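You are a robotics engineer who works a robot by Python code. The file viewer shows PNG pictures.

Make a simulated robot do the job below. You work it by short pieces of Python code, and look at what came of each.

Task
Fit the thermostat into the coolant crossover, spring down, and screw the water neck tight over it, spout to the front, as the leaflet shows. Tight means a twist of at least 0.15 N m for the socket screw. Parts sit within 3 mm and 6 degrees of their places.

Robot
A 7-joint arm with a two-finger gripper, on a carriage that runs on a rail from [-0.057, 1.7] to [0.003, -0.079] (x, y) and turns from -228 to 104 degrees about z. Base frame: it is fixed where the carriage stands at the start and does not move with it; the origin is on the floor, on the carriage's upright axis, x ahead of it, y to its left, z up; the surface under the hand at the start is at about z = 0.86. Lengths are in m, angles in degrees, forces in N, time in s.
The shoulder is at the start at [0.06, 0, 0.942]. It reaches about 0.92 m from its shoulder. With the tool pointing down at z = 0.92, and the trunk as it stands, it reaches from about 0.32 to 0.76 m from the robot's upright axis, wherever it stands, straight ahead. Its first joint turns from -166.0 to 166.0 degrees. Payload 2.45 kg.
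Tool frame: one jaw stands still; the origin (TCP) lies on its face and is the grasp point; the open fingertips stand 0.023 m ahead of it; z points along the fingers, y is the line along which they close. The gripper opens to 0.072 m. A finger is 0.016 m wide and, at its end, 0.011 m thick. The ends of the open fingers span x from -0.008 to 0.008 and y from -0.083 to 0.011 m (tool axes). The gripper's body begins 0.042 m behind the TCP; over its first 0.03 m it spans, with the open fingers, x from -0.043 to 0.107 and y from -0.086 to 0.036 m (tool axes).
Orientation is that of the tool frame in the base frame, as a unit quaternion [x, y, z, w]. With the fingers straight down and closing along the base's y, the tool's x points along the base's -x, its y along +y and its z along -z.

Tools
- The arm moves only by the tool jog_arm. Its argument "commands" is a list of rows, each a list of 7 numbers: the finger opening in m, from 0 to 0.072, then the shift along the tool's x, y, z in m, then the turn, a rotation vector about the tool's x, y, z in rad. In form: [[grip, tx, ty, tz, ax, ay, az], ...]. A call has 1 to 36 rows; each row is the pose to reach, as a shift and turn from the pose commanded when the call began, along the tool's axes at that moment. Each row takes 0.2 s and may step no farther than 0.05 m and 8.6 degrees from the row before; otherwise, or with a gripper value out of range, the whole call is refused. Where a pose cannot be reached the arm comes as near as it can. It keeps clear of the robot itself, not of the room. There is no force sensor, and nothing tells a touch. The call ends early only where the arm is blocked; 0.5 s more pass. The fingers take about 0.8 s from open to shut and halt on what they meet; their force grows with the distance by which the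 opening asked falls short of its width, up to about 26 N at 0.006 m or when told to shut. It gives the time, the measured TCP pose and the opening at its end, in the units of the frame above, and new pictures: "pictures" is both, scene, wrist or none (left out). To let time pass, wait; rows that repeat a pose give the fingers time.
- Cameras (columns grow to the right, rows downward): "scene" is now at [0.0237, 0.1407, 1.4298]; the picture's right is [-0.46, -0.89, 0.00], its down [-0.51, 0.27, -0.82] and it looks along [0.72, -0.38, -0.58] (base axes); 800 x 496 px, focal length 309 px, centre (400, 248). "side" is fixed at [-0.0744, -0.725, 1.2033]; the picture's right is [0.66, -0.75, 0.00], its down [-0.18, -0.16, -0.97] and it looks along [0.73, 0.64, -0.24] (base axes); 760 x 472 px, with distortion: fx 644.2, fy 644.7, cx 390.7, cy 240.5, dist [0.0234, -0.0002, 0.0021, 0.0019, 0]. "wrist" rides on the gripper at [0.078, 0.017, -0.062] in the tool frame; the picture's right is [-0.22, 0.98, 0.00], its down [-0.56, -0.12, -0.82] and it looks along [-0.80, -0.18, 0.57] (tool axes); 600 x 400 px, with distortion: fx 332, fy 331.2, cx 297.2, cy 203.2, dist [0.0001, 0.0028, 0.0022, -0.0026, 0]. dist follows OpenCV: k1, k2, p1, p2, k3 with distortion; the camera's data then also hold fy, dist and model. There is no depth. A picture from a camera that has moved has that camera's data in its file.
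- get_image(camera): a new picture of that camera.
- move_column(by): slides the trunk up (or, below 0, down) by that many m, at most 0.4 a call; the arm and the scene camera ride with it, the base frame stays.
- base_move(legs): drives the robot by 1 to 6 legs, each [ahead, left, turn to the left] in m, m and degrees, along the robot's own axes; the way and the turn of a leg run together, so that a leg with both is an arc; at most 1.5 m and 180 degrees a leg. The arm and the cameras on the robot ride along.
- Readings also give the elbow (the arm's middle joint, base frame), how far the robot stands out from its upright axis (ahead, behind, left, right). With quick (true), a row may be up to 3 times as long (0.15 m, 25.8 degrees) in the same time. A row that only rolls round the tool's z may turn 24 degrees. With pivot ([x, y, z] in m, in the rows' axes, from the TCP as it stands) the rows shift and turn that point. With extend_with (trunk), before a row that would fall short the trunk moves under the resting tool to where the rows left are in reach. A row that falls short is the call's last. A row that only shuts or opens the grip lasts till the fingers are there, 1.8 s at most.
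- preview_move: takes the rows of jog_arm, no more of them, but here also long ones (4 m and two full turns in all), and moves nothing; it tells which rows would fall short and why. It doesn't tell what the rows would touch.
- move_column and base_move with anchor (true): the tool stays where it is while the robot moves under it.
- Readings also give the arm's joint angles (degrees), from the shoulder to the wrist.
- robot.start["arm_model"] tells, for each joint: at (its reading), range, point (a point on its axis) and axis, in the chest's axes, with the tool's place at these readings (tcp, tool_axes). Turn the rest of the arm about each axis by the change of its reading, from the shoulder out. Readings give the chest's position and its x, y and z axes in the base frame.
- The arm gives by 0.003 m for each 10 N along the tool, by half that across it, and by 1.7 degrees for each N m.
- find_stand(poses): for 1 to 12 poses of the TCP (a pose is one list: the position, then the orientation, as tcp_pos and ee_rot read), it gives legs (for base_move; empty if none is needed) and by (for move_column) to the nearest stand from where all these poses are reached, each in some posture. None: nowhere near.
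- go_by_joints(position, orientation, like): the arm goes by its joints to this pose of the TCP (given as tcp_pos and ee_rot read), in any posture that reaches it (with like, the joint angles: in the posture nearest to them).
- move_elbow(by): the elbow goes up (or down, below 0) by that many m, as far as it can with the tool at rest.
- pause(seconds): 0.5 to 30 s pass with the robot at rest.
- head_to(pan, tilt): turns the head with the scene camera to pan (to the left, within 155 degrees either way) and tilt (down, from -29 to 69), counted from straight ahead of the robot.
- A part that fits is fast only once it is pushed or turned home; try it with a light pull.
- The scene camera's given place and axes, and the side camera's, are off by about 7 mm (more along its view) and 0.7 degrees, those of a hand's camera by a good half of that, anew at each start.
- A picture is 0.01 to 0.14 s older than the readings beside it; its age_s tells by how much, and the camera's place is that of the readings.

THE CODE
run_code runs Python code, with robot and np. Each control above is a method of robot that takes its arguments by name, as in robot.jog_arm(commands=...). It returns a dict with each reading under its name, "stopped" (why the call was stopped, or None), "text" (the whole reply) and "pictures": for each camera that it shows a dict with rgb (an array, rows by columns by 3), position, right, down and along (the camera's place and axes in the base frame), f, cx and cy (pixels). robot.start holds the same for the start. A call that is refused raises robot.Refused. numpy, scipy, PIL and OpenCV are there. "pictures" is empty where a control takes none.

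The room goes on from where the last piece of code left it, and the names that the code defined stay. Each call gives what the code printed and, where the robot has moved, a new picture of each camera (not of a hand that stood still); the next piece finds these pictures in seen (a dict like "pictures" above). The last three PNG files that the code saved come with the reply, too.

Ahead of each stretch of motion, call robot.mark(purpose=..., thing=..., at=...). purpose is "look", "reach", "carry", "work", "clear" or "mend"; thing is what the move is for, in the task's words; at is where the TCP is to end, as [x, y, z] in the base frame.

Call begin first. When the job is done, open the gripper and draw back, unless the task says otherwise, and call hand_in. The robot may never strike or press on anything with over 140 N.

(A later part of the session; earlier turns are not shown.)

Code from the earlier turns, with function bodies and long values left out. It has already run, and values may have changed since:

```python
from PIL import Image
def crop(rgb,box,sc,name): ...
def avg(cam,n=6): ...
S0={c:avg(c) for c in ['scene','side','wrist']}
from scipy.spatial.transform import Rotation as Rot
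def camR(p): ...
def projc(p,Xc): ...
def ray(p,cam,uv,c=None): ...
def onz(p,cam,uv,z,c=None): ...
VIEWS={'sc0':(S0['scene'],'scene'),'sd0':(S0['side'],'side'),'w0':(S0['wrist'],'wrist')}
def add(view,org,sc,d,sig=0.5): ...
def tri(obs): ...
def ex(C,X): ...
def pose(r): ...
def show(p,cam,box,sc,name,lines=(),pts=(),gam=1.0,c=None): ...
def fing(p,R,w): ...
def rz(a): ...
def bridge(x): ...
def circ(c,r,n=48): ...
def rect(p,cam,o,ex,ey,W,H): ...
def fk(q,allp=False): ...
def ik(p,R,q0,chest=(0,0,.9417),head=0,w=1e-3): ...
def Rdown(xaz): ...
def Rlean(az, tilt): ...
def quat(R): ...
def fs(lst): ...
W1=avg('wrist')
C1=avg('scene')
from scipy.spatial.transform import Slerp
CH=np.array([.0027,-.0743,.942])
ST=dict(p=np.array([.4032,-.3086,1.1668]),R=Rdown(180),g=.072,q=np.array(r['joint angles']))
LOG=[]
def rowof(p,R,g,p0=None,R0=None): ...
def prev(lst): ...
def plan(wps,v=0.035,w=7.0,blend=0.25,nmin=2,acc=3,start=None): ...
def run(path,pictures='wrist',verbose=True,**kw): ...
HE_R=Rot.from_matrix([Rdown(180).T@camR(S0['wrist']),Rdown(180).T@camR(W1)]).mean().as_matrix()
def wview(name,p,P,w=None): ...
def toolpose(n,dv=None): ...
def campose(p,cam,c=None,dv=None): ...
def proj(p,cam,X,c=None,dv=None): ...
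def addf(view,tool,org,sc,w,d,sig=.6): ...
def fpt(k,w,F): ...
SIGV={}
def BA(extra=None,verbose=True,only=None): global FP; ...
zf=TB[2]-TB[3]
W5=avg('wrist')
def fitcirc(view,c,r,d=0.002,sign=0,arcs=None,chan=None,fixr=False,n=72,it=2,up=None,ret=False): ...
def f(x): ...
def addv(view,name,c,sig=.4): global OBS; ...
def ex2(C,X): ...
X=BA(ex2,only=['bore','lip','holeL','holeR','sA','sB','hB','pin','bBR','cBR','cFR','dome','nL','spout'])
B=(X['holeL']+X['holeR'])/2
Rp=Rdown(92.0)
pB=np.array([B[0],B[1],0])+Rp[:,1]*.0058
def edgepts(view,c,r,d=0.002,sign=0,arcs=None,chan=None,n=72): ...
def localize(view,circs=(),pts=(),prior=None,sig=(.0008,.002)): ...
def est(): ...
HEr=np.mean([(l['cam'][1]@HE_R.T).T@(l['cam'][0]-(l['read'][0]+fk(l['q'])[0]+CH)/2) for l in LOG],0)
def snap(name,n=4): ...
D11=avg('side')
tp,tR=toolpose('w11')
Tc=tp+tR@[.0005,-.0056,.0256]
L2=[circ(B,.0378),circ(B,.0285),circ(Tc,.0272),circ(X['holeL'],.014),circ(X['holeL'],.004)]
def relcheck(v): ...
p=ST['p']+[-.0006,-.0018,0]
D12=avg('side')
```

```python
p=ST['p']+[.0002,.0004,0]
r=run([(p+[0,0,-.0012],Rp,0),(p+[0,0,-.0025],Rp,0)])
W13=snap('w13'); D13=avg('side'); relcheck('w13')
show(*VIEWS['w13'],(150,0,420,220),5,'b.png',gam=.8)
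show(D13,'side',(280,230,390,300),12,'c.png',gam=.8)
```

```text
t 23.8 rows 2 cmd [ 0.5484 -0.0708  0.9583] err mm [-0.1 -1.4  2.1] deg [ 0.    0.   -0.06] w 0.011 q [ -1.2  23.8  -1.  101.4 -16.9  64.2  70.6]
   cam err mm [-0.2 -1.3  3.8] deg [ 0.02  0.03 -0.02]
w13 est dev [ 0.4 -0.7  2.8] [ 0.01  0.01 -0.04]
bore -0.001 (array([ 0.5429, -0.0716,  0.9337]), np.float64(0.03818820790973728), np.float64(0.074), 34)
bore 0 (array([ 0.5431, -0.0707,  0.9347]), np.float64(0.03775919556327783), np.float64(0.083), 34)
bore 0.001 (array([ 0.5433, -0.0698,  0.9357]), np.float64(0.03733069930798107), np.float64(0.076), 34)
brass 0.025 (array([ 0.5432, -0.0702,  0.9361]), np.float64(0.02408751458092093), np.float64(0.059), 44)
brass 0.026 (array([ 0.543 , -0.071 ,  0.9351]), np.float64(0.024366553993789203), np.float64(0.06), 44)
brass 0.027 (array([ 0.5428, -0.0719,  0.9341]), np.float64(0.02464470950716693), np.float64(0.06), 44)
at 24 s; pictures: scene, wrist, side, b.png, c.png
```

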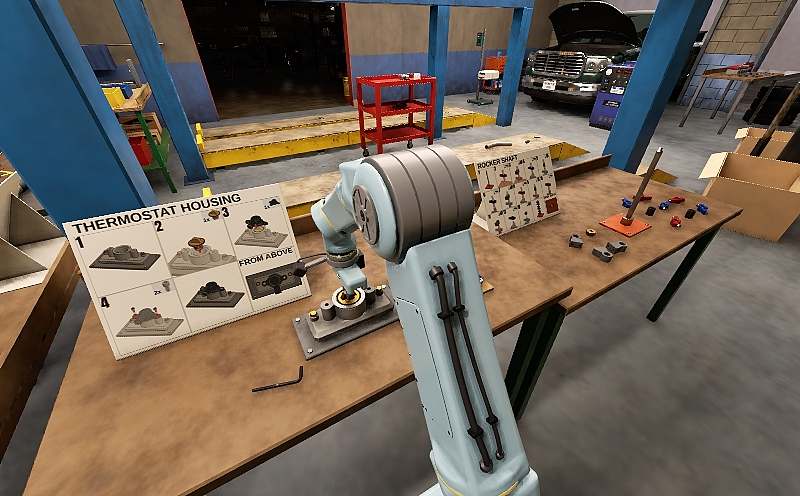

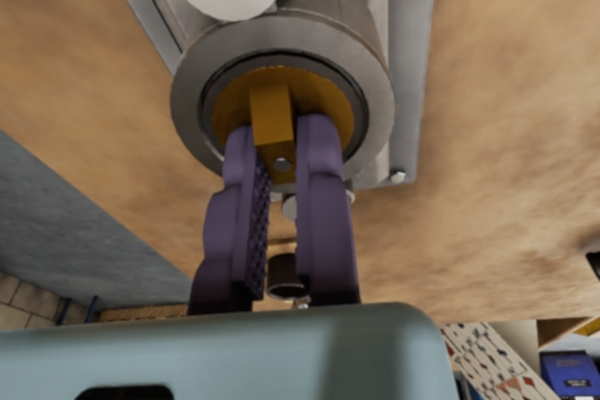

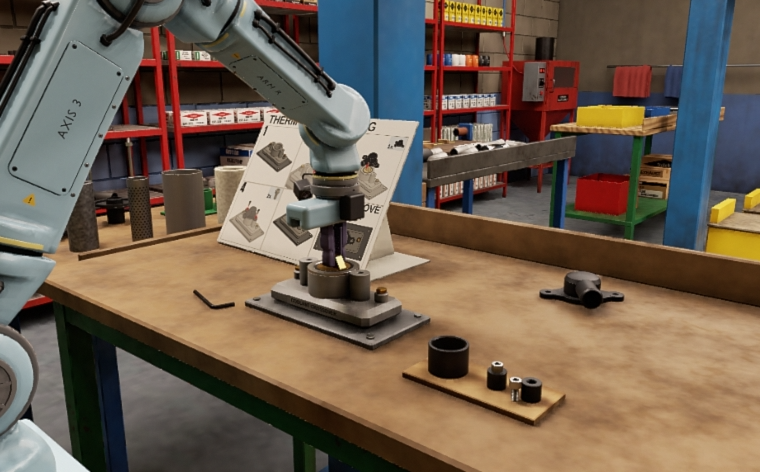

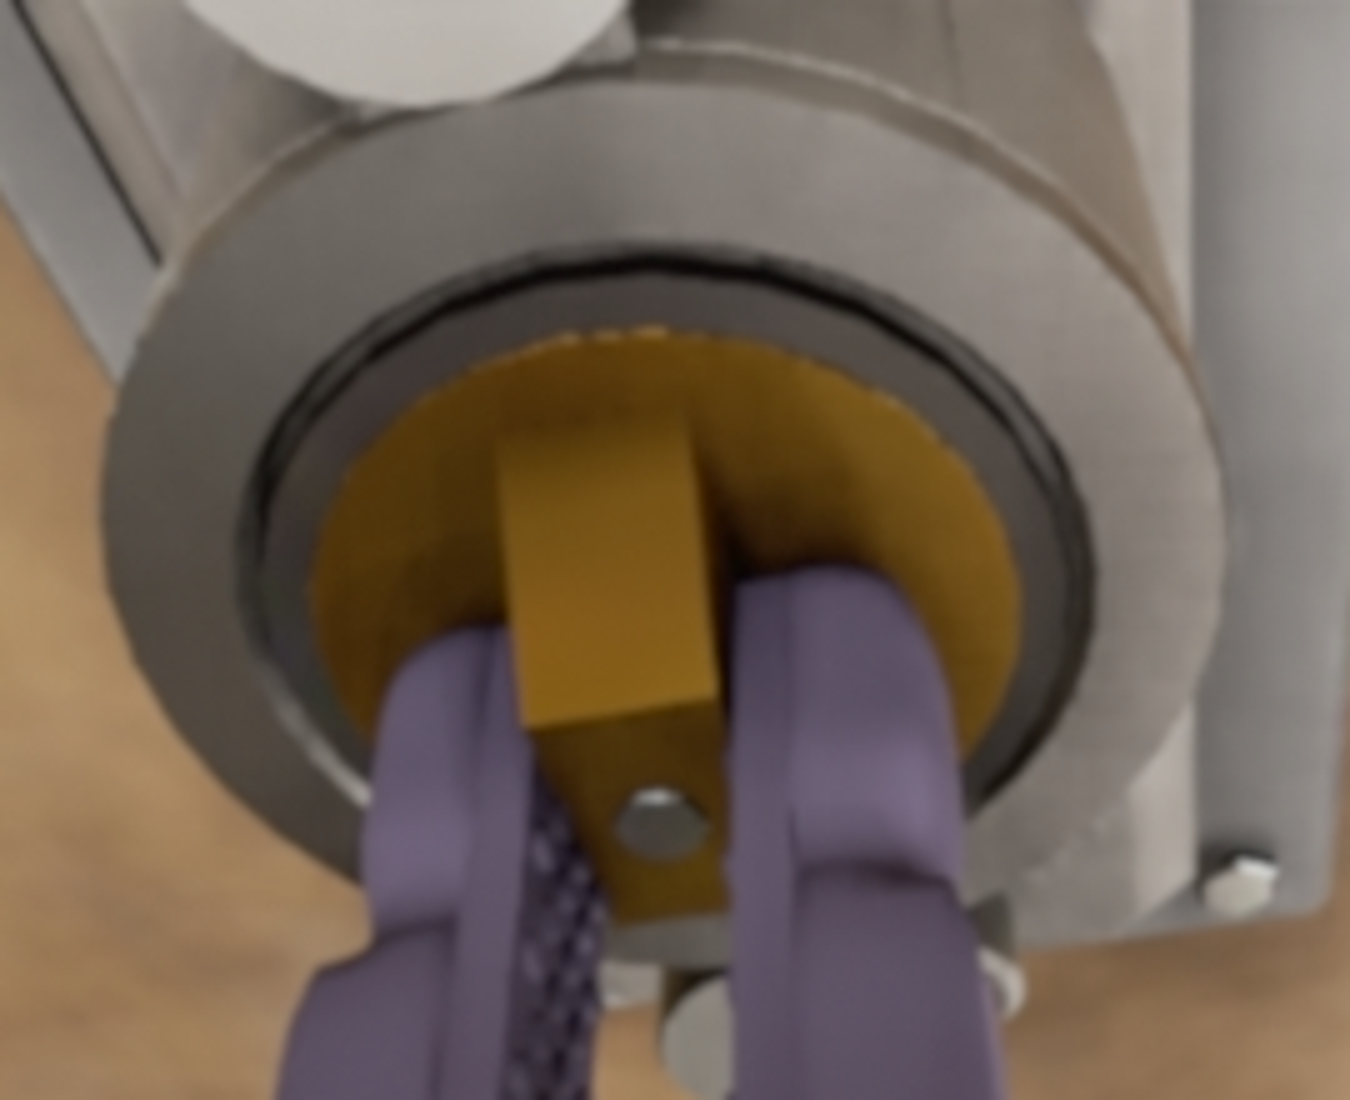

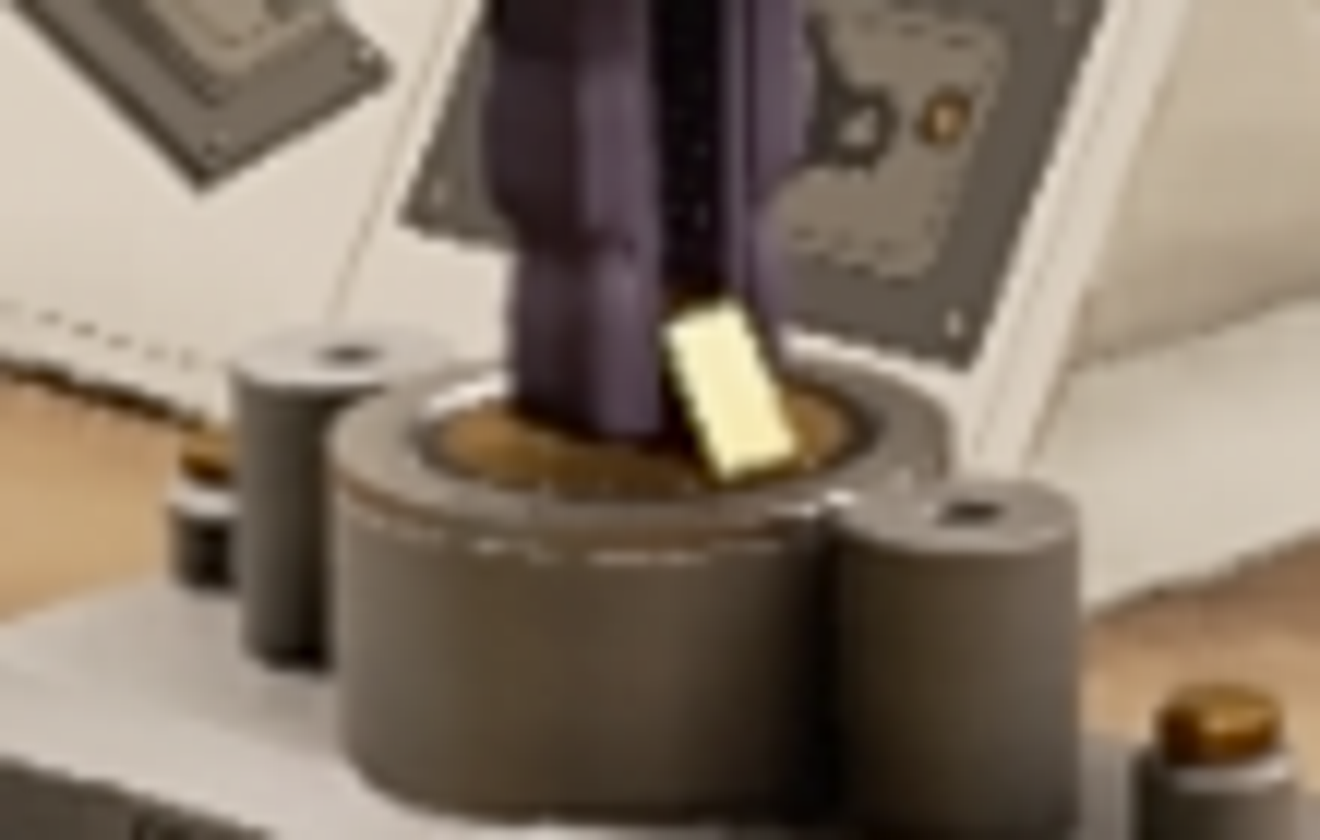

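```python
im=Image.new('RGB',(1400,1200))
def cr(rgb,box,sc,gam=.6):
    i=Image.fromarray((255*(rgb/255.)**gam).astype(np.uint8)).crop(box); return i.resize((i.width*sc,i.height*sc),Image.BICUBIC)
im.paste(cr(W1['rgb'],(335,175,395,235),10),(0,0)); im.paste(cr(C1['rgb'],(360,205,420,255),12),(600,0))
im.paste(cr(W5['rgb'],(540,185,600,245),10),(0,600)); im.paste(cr(S0['wrist']['rgb'],(260,180,320,240),10),(600,600)); im.save('a.png')
nL=X['nL']; nR=onz(*VIEWS['sd0'],[530+1025/12,260+408/12],nL[2]); print(nL,nR,np.linalg.norm(nL-nR),(nL+nR)/2,X['dome'],np.degrees(np.arctan2(*(nL-nR)[[1,0]])))
Nc=(nL+nR)/2
for az,tilt in [(5,40),(5,42),(3,42),(5,44)]:
    R=Rlean(az,tilt); p=Nc+[0,0,.016]+R[:,1]*.028-R[:,2]*.012
    q,e=ik(p,R,np.array([19,69,-11,30,21,56,123.]),CH); 
    ph=p+[-.022,0.003,.048]+R[:,1]*.005
    q2,e2=ik(ph,R,q,CH)
    print(az,tilt,np.round(q),round(e,3),np.round(q2),round(e2,3),prev([(ST['p']+[0,0,.05],Rp),(ph,R),(p,R)])['text'])
```

```text
[ 0.8225 -0.2681  0.8704] [ 0.8842 -0.3519  0.8704] 0.10407239919547172 [ 0.8533 -0.31    0.8704] [ 0.8575 -0.3077  0.8969] 126.3615704156
5 40 [ 20.  72. -12.  26.  20.  59. 124.] 0.0 [ 20.  63. -11.  36.  21.  57. 121.] 0.0 every row is in reach
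5 42 [ 20.  69.  -9.  31.  23.  53. 122.] 0.0 [ 21.  61.  -9.  40.  23.  53. 120.] 0.0 every row is in reach
3 42 [ 20.  68. -10.  34.  24.  51. 124.] 0.0 [ 20.  61. -10.  42.  24.  51. 122.] 0.0 every row is in reach
5 44 [ 21.  68.  -7.  35.  26.  48. 120.] 0.0 [ 21.  60.  -7.  43.  26.  49. 119.] 0.0 every row is in reach
at 24 s; pictures: scene, wrist, side, a.png
```

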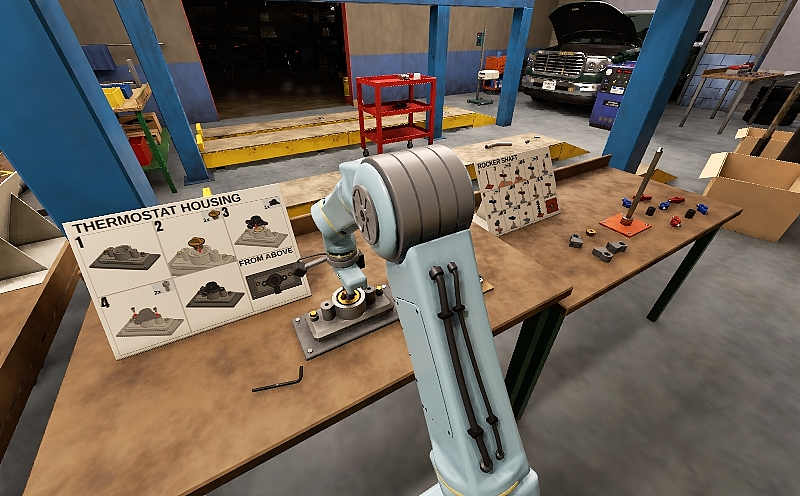

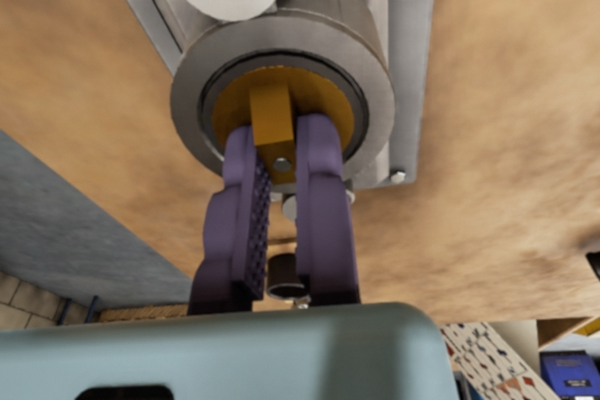

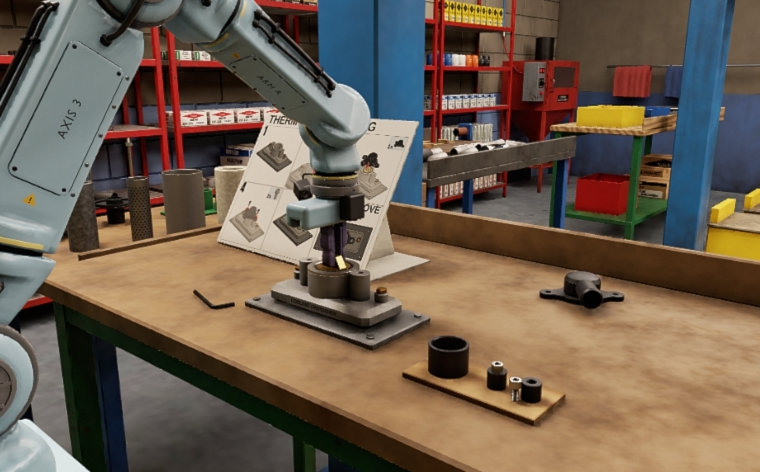

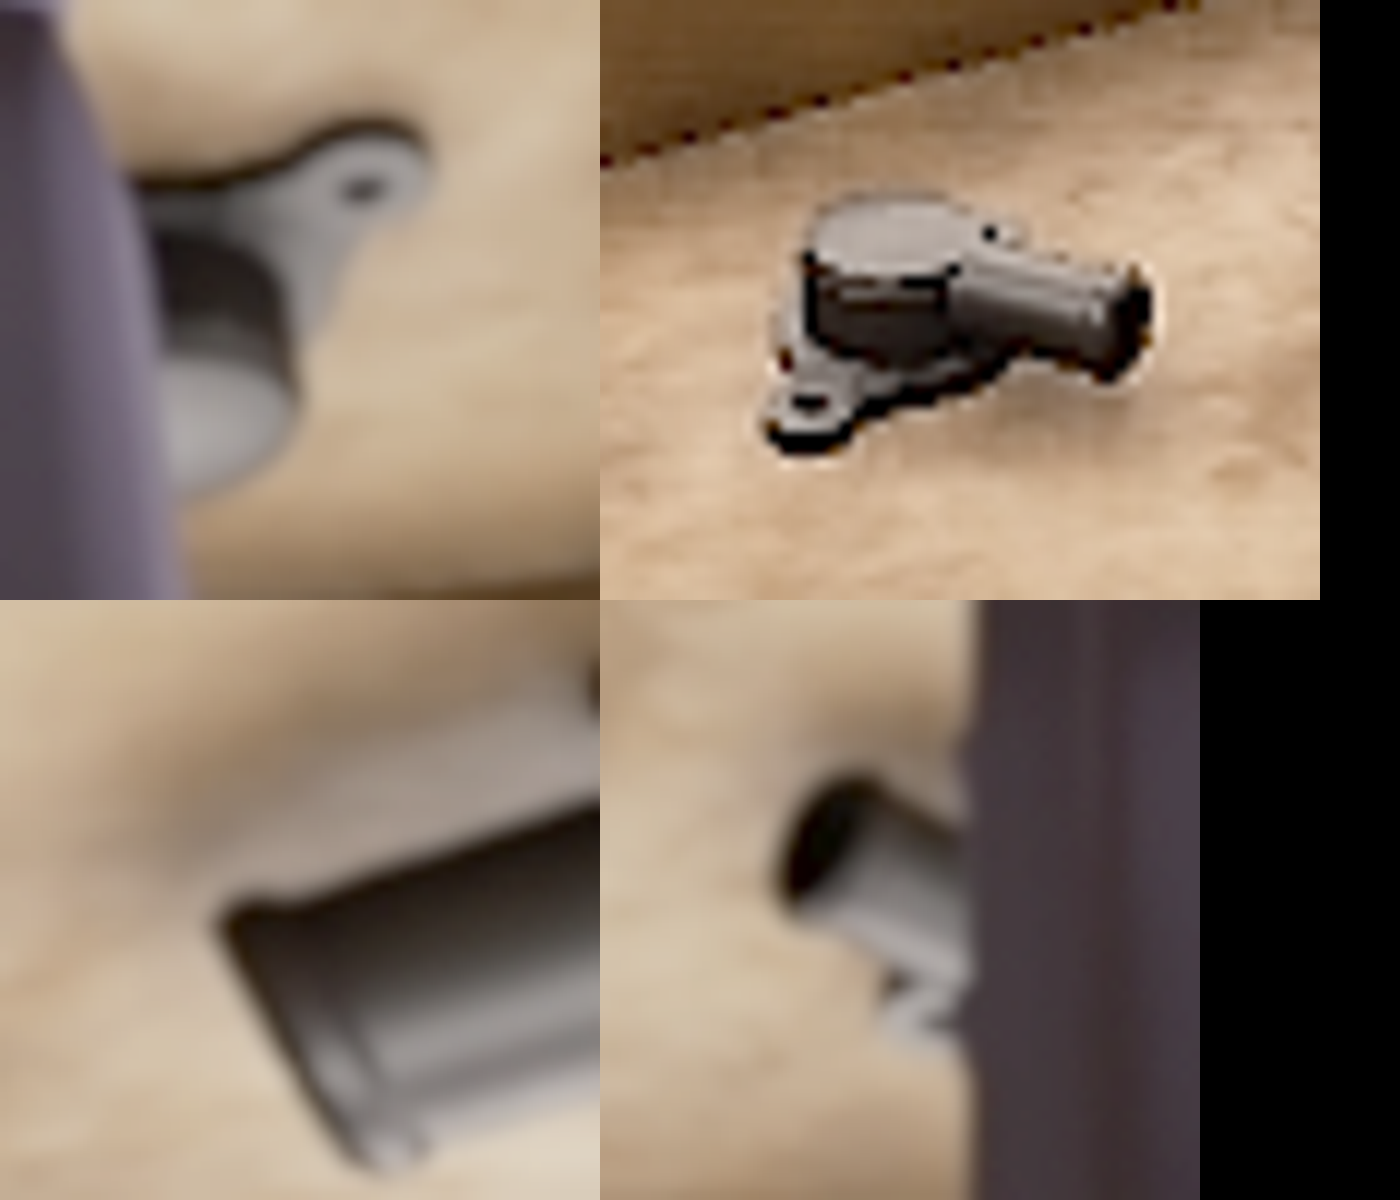

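```python
robot.mark(purpose="clear",thing="thermostat",at=[0.551,-0.071,1.0])
p=ST['p'].copy()
r=run([(p+[0,0,.002],Rp,0.0),(p+[0,0,.0025],Rp,.026)],pictures='none')
Rn=Rlean(5,42); pn=Nc+[0,0,.016]+Rn[:,1]*.028-Rn[:,2]*.012; ph=pn+[-.022,0.003,.048]+Rn[:,1]*.006
robot.mark(purpose="reach",thing="water neck",at=[float(v) for v in pn])
Rm=Slerp([0,1],Rot.from_matrix([Rp,Rn]))
path=plan([(p+[.003,0,.03],Rp,.03,.015),(p+[.02,-.025,.058],Rm(.08).as_matrix(),.045,.03),(ph+[-.04,.025,.025],Rm(.92).as_matrix(),.072,.04),(ph,Rn,.072,.02)],blend=.4,w=7.5)
print(len(path))
r=run(path)
W14=snap('w14'); D14=avg('side'); C14=avg('scene')
u=(nL-nR)/np.linalg.norm(nL-nR)
L3=[circ(Nc+[0,0,.026],.024),circ(Nc,.0275),circ(nL,.0045),circ(nR,.0045),circ(nL,.012),circ(nR,.012)]
show(*VIEWS['w14'],(0,0,600,400),2.5,'a.png',L3,gam=.7)
show(D14,'side',(280,230,390,300),12,'c.png',gam=.8)
```

```text
t 24.5 rows 2 cmd [ 0.5484 -0.0708  0.9608] err mm [-0.1 -0.2 -0.6] deg [ 0.16  0.   -0.06] w 0.0263 q [ -1.2  23.8  -1.  101.3 -16.8  64.2  70.6]
19
t 28.9 rows 19 cmd [ 0.8263 -0.3416  0.9434] err mm [ 2.3  0.6 -0.8] deg [-0.25  0.   -0.19] w 0.0707 q [ 18.8  62.  -14.6  39.2  28.4  54.5 118.2]
   cam err mm [-0.3  2.  -0.2] deg [-0.19 -0.12 -0.02]
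w14 est dev [1.3 0.5 0.1] [-0.24 -0.06 -0.1 ]
at 29 s; pictures: scene, wrist, side, a.png, c.png
```

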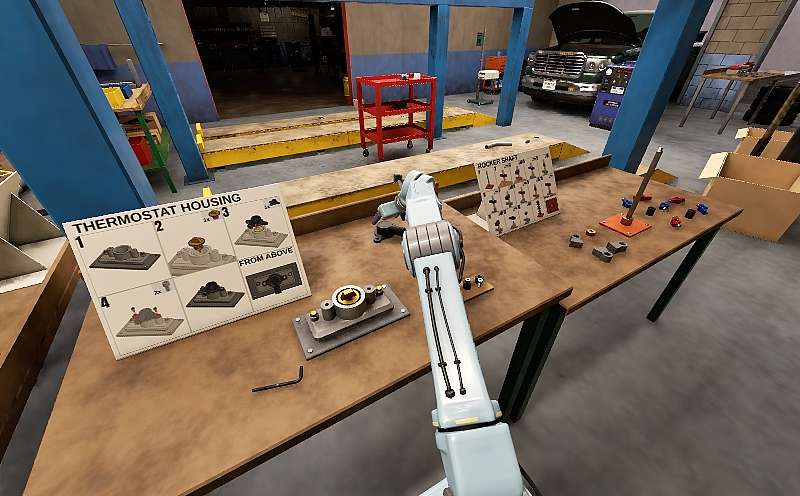

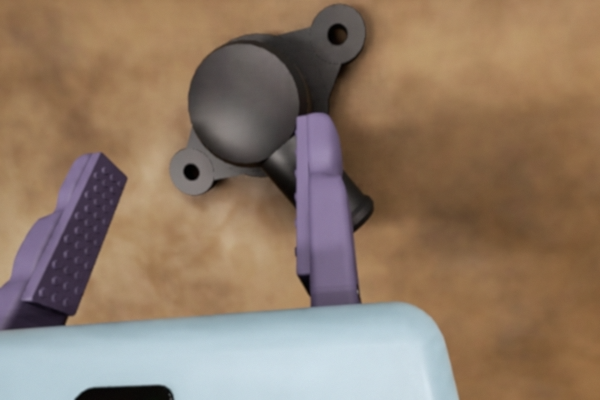

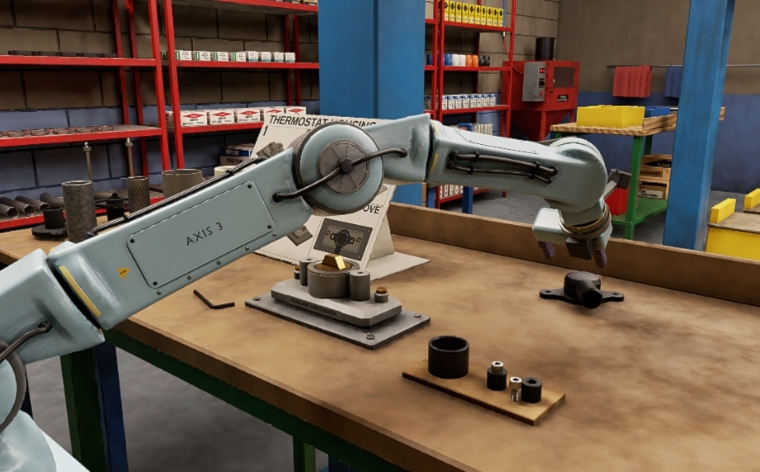

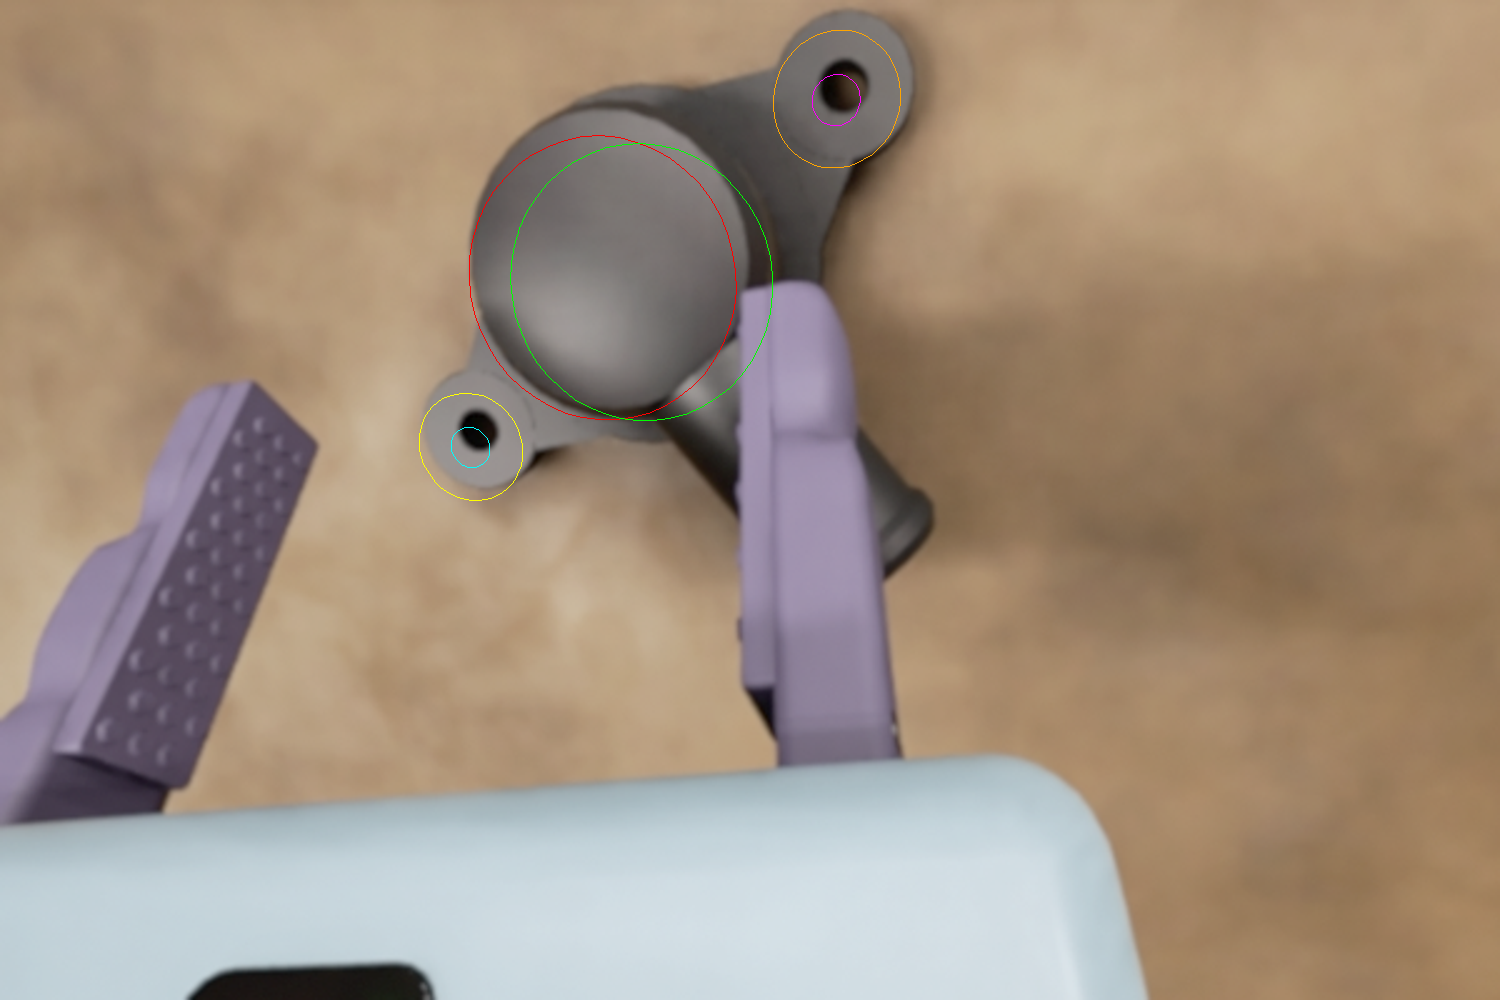

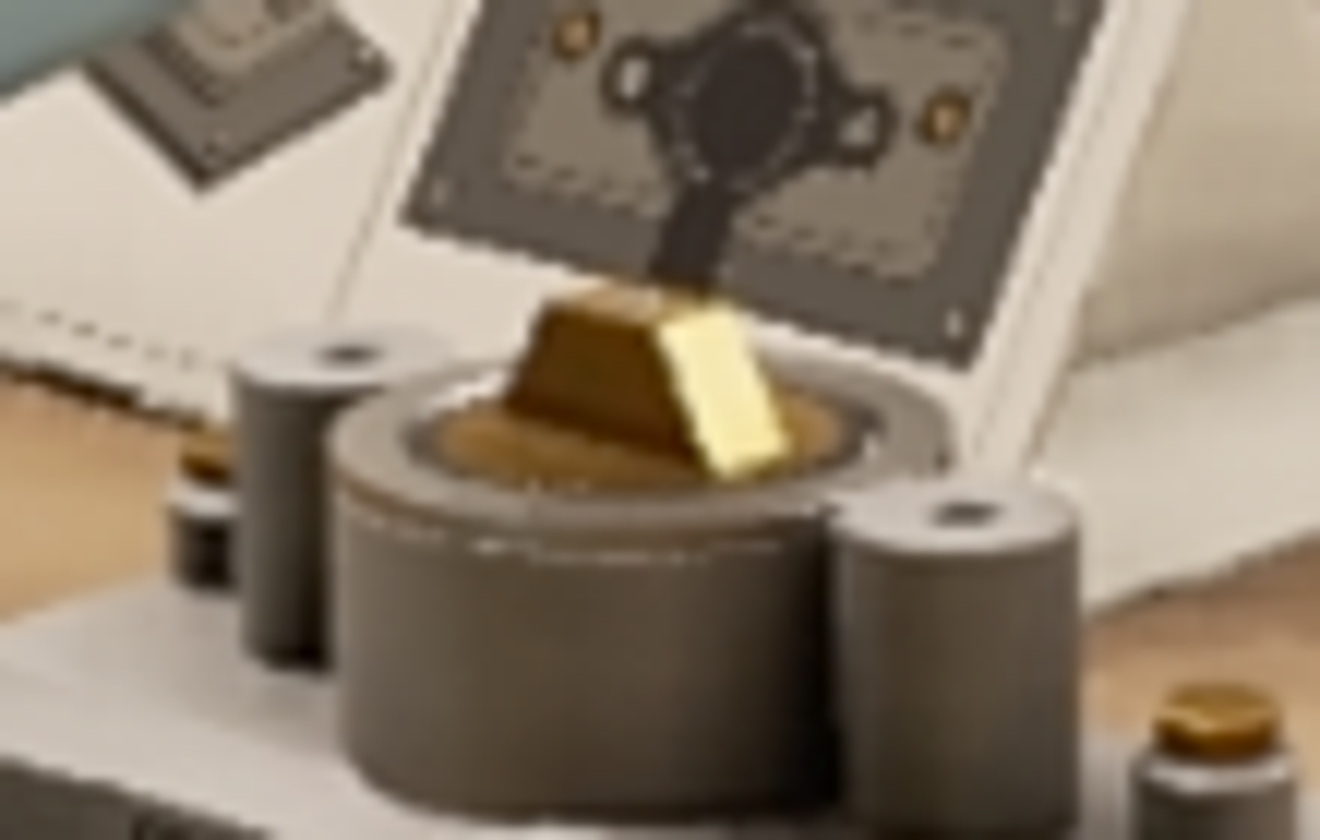

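```python
v='w14'
a=onz(*VIEWS[v],[478/2.5,430/2.5],.8704); b=onz(*VIEWS[v],[844/2.5,85/2.5],.8704)
fa=fitcirc(v,a,.0045,d=.0012,sign=1); fb=fitcirc(v,b,.0045,d=.0012); print(fa,fb,np.linalg.norm(fa[0]-fb[0]))
ea=fitcirc(v,fa[0],.013,d=.0015,arcs=[(60,220)]); eb=fitcirc(v,fb[0],.013,d=.0015,arcs=[(-130,50)]); print(ea,eb,np.linalg.norm(ea[0]-eb[0]))
addv(v,'nL',fa[0],.5); addv(v,'nR',fb[0],.5)
add('sd0',(530,260),12,dict(nR=(1025,408))); add('w1',(335,175),10,dict(nL=(363,188))); add('sc1',(360-50,205),12,dict(nL=(808,404)))
SIGV['w14']=np.array([.0006]*3+[.002]*3)
def ex3(C,X): return ex2(C,X)+[(X['nL'][2]-X['nR'][2])/.0002,(np.linalg.norm(X['nL']-X['nR'])-np.linalg.norm(X['holeL']-X['holeR']))/.0001]
X=BA(ex3,only=['nL','nR','holeL','holeR','sA','sB','dome','spout'])
nL,nR=X['nL'],X['nR']; Nc=(nL+nR)/2; print(Nc,np.linalg.norm(nL-nR),np.degrees(np.arctan2(*(nL-nR)[[1,0]])))
for h in [.022,.024,.026,.028]: print(h,fitcirc(v,Nc+[0,0,h],.026,d=.003,arcs=[(-90,190)]))
L3=[circ(Nc+[0,0,.026],.0255),circ(Nc,.0275),circ(nL,.0045),circ(nR,.0045),circ(nL,.013),circ(nR,.013),circ(Nc+[0,0,.021],.0275)]
show(*VIEWS['w14'],(150,0,400,240),5,'a.png',L3,gam=.6)
show(*VIEWS['sd0'],(530,260,640,320),12,'c.png',L3,gam=.6)
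```

```text
(array([ 0.8261, -0.2705,  0.8704]), np.float64(0.004496056505776579), np.float64(0.021), 72) (array([ 0.8865, -0.3535,  0.8704]), np.float64(0.004668264569646524), np.float64(0.024), 72) 0.10255261044589896
(array([ 0.8264, -0.2703,  0.8704]), np.float64(0.012877736853313879), np.float64(0.093), 32) (array([ 0.8864, -0.353 ,  0.8704]), np.float64(0.013045936271655435), np.float64(0.077), 33) 0.10212909118508051
cost 26.25922093778982 132
scene [ 0.0002 -0.0025 -0.003   0.0053  0.0006  0.0061] [0.003  0.0029 0.0025 0.0033 0.0035 0.0029]
side [-0.0007 -0.0009 -0.0045 -0.0056  0.0014 -0.0035] [0.0014 0.0017 0.0017 0.0022 0.0017 0.0017]
wrist [-0.0007 -0.0008  0.0007  0.0033 -0.0038  0.0021] [0.0004 0.0003 0.0006 0.0019 0.0017 0.0019]
F [0.0075 0.0228 0.0009] [0.0001 0.0005 0.0001]
w0 [-0.   0.2  0.1] [ 0.   -0.01  0.02]
w1 [-0.1 -0.1  0. ] [-0.02  0.01  0.01]
w2 [-0.  -0.  -0.2] [ 0.01  0.01 -0.04]
w3 [ 0.  -0.  -0.1] [ 0.06  0.01 -0.01]
w4 [-0.  0.  0.] [0. 0. 0.]
w5 [ 0.2 -0.2  0. ] [-0.03 -0.02  0.04]
w6 [ 0. -0. -0.] [-0.  0.  0.]
w7 [-0.  0. -0.] [-0.  0.  0.]
w8 [-0. -0. -0.] [0. 0. 0.]
w10 [0. 0. 0.] [-0. -0.  0.]
w11 [-0.  0.  0.] [-0. -0. -0.]
w12 [0. 0. 0.] [-0. -0. -0.]
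w13 [ 0. -0.  0.] [ 0.  0. -0.]
w14 [-0.2  0.4  0.2] [0.03 0.01 0.01]
dome [ 0.8591 -0.3088  0.8953] [2.5 1.3 1.5] [('sd0', [-0.1, 0.1]), ('sc0', [0.0, -0.4])]
holeL [ 0.5413 -0.0182  0.9341] [0.6 0.6 0.8] [('sd0', [0.1, -0.2]), ('sc0', [-0.0, 0.0]), ('w0', [0.1, 0.2])]
holeR [ 0.5449 -0.1223  0.9341] [0.5 0.5 0.8] [('sd0', [-0.0, 0.1]), ('sc0', [-0.0, 0.1]), ('w0', [0.2, 0.2]), ('w1', [-0.1, 0.1])]
nL [ 0.8256 -0.2686  0.868 ] [0.7 0.6 1.1] [('sd0', [0.3, 0.1]), ('sc0', [-0.3, 0.0]), ('w14', [-0.1, 0.1]), ('w1', [-0.1, 0.2]), ('sc1', [0.1, 0.0])]
nR [ 0.8869 -0.3529  0.868 ] [0.8 0.6 1.1] [('w14', [-0.0, -0.0]), ('sd0', [0.1, 0.2])]
sA [ 0.493  -0.3822  0.8962] [0.4 0.6 0.7] [('sd0', [-0.0, -0.3]), ('sc0', [0.2, -0.5]), ('w0', [-0.2, 0.2]), ('w1', [-0.2, 0.3]), ('w2', [0.0, -0.2]), ('w3', [-0.2, -0.2])]
sB [ 0.4792 -0.4136  0.8927] [0.4 0.6 0.7] [('sd0', [0.1, -0.1]), ('sc0', [0.4, -0.2]), ('w0', [-0.0, 0.1]), ('w1', [0.1, 0.1]), ('w2', [-0.1, -0.1]), ('w3', [0.0, -0.1])]
spout [ 0.7977 -0.354   0.8837] [2.3 1.1 1.5] [('sd0', [0.0, -0.1]), ('sc0', [-0.0, 0.2])]
[ 0.8563 -0.3107  0.868 ] 0.10416954470977827 126.03581837698647
0.022 (array([ 0.8566, -0.3088,  0.89  ]), np.float64(0.026141541913201692), np.float64(0.157), 56)
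0.024 (array([ 0.8564, -0.3094,  0.892 ]), np.float64(0.02579755970074331), np.float64(0.157), 56)
0.026 (array([ 0.8563, -0.31  ,  0.894 ]), np.float64(0.025453051667115072), np.float64(0.155), 56)
0.028 (array([ 0.8561, -0.3106,  0.896 ]), np.float64(0.0251064477034395), np.float64(0.155), 56)
at 29 s; pictures: a.png, c.png
```

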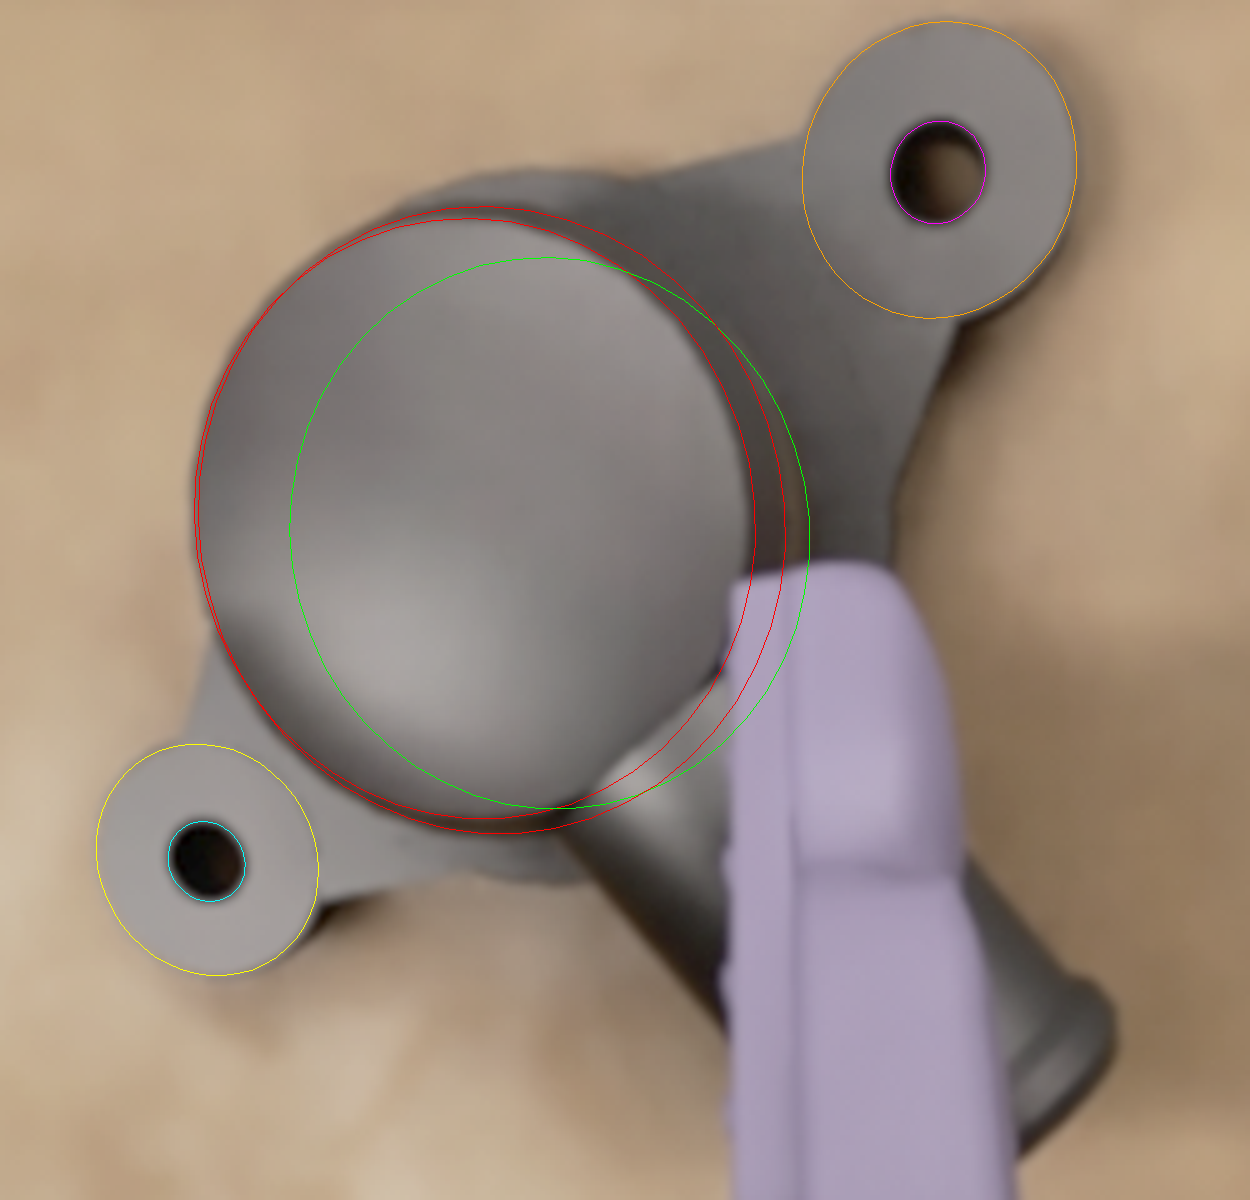

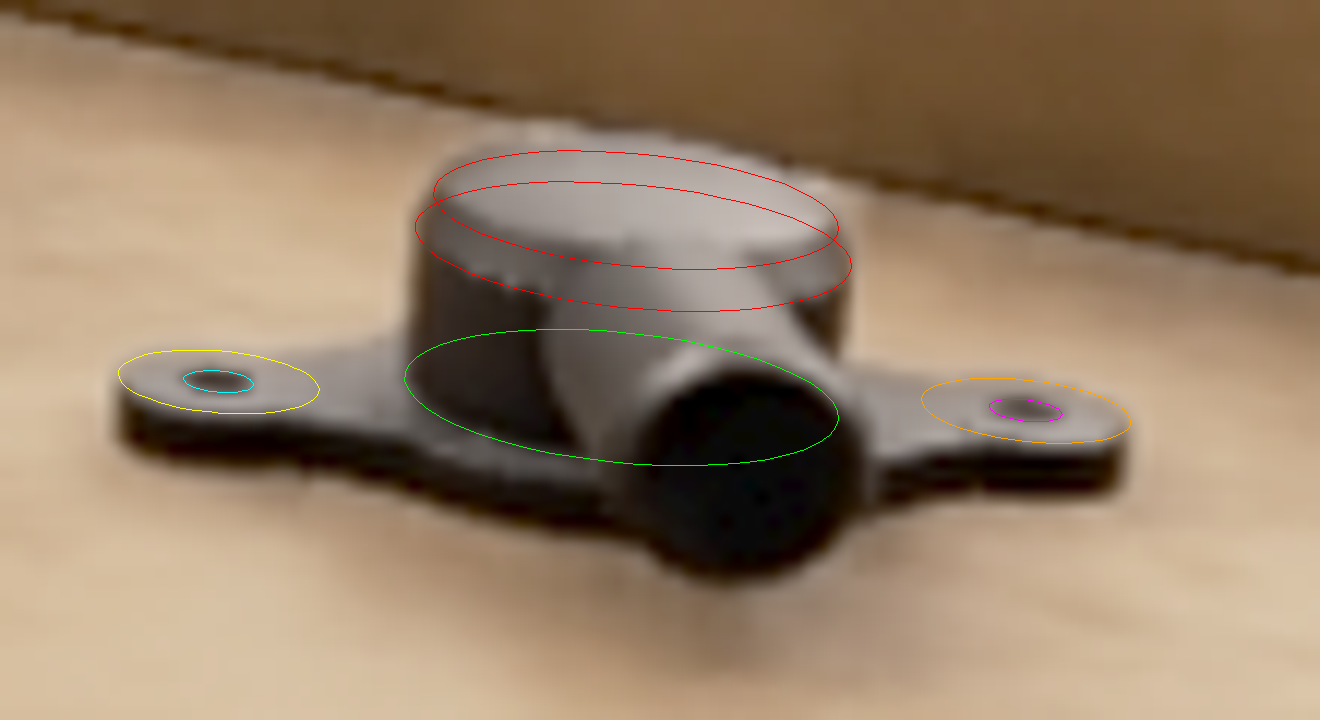

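```python
pn=Nc+[0,0,.0168]+Rn[:,1]*.0285-Rn[:,2]*.012-[.0006,.0004,0]
path=plan([(pn+[-.004,0,.011]+Rn[:,1]*.003,Rn,.072,.014),(pn,Rn,.072,.006)],acc=2)
r=run(path)
W15=snap('w15'); D15=avg('side')
def ears(v,a,b,hole=True):
    z=a[2]
    for k in range(4):
        fa=fitcirc(v,np.r_[a[:2],z],.0046,d=.0015 if k==0 else .001); fb=fitcirc(v,np.r_[b[:2],z],.0046,d=.0015 if k==0 else .001)
        a,b=fa[0],fb[0]; t,_=campose(*VIEWS[v]); k_=.10417/np.linalg.norm(a-b)
        a=t+(a-t)*k_; b=t+(b-t)*k_; z=a[2]
    return a,b,fa[1:],fb[1:]
a,b,fa,fb=ears('w15',nL,nR); tp,tR=toolpose('w15'); m=(a+b)/2
print(a,b,fa,fb,m, 'in tool',tR.T@(m+[0,0,.0168]-tp))
L3=[circ(m+[0,0,.028],.025),circ(m,.0272),circ(a,.0046),circ(b,.0046),circ(a,.013),circ(b,.013)]
show(*VIEWS['w15'],(50,0,450,300),3.5,'a.png',L3,gam=.6)
show(D15,'side',(520,220,650,320),10,'c.png',gam=.6)
```

```text
t 30.7 rows 7 cmd [ 0.8501 -0.3402  0.8937] err mm [-0.4 -1.4  0.4] deg [-0.29  0.   -0.08] w 0.0707 q [ 19.2  70.9 -15.4  28.4  28.   55.6 120.8]
   cam err mm [-1.6 -2.2  1.3] deg [-0.23 -0.07 -0.1 ]
w15 est dev [-0.6 -2.   0.8] [-0.25 -0.04 -0.05]
[ 0.8248 -0.2687  0.869 ] [ 0.8862 -0.353   0.869 ] (np.float64(0.004646677312576918), np.float64(0.032), 72) (np.float64(0.004814887859230676), np.float64(0.035), 72) [ 0.8555 -0.3109  0.869 ] in tool [ 0.0006 -0.0308  0.0122]
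at 31 s; pictures: scene, wrist, side, a.png, c.png
```

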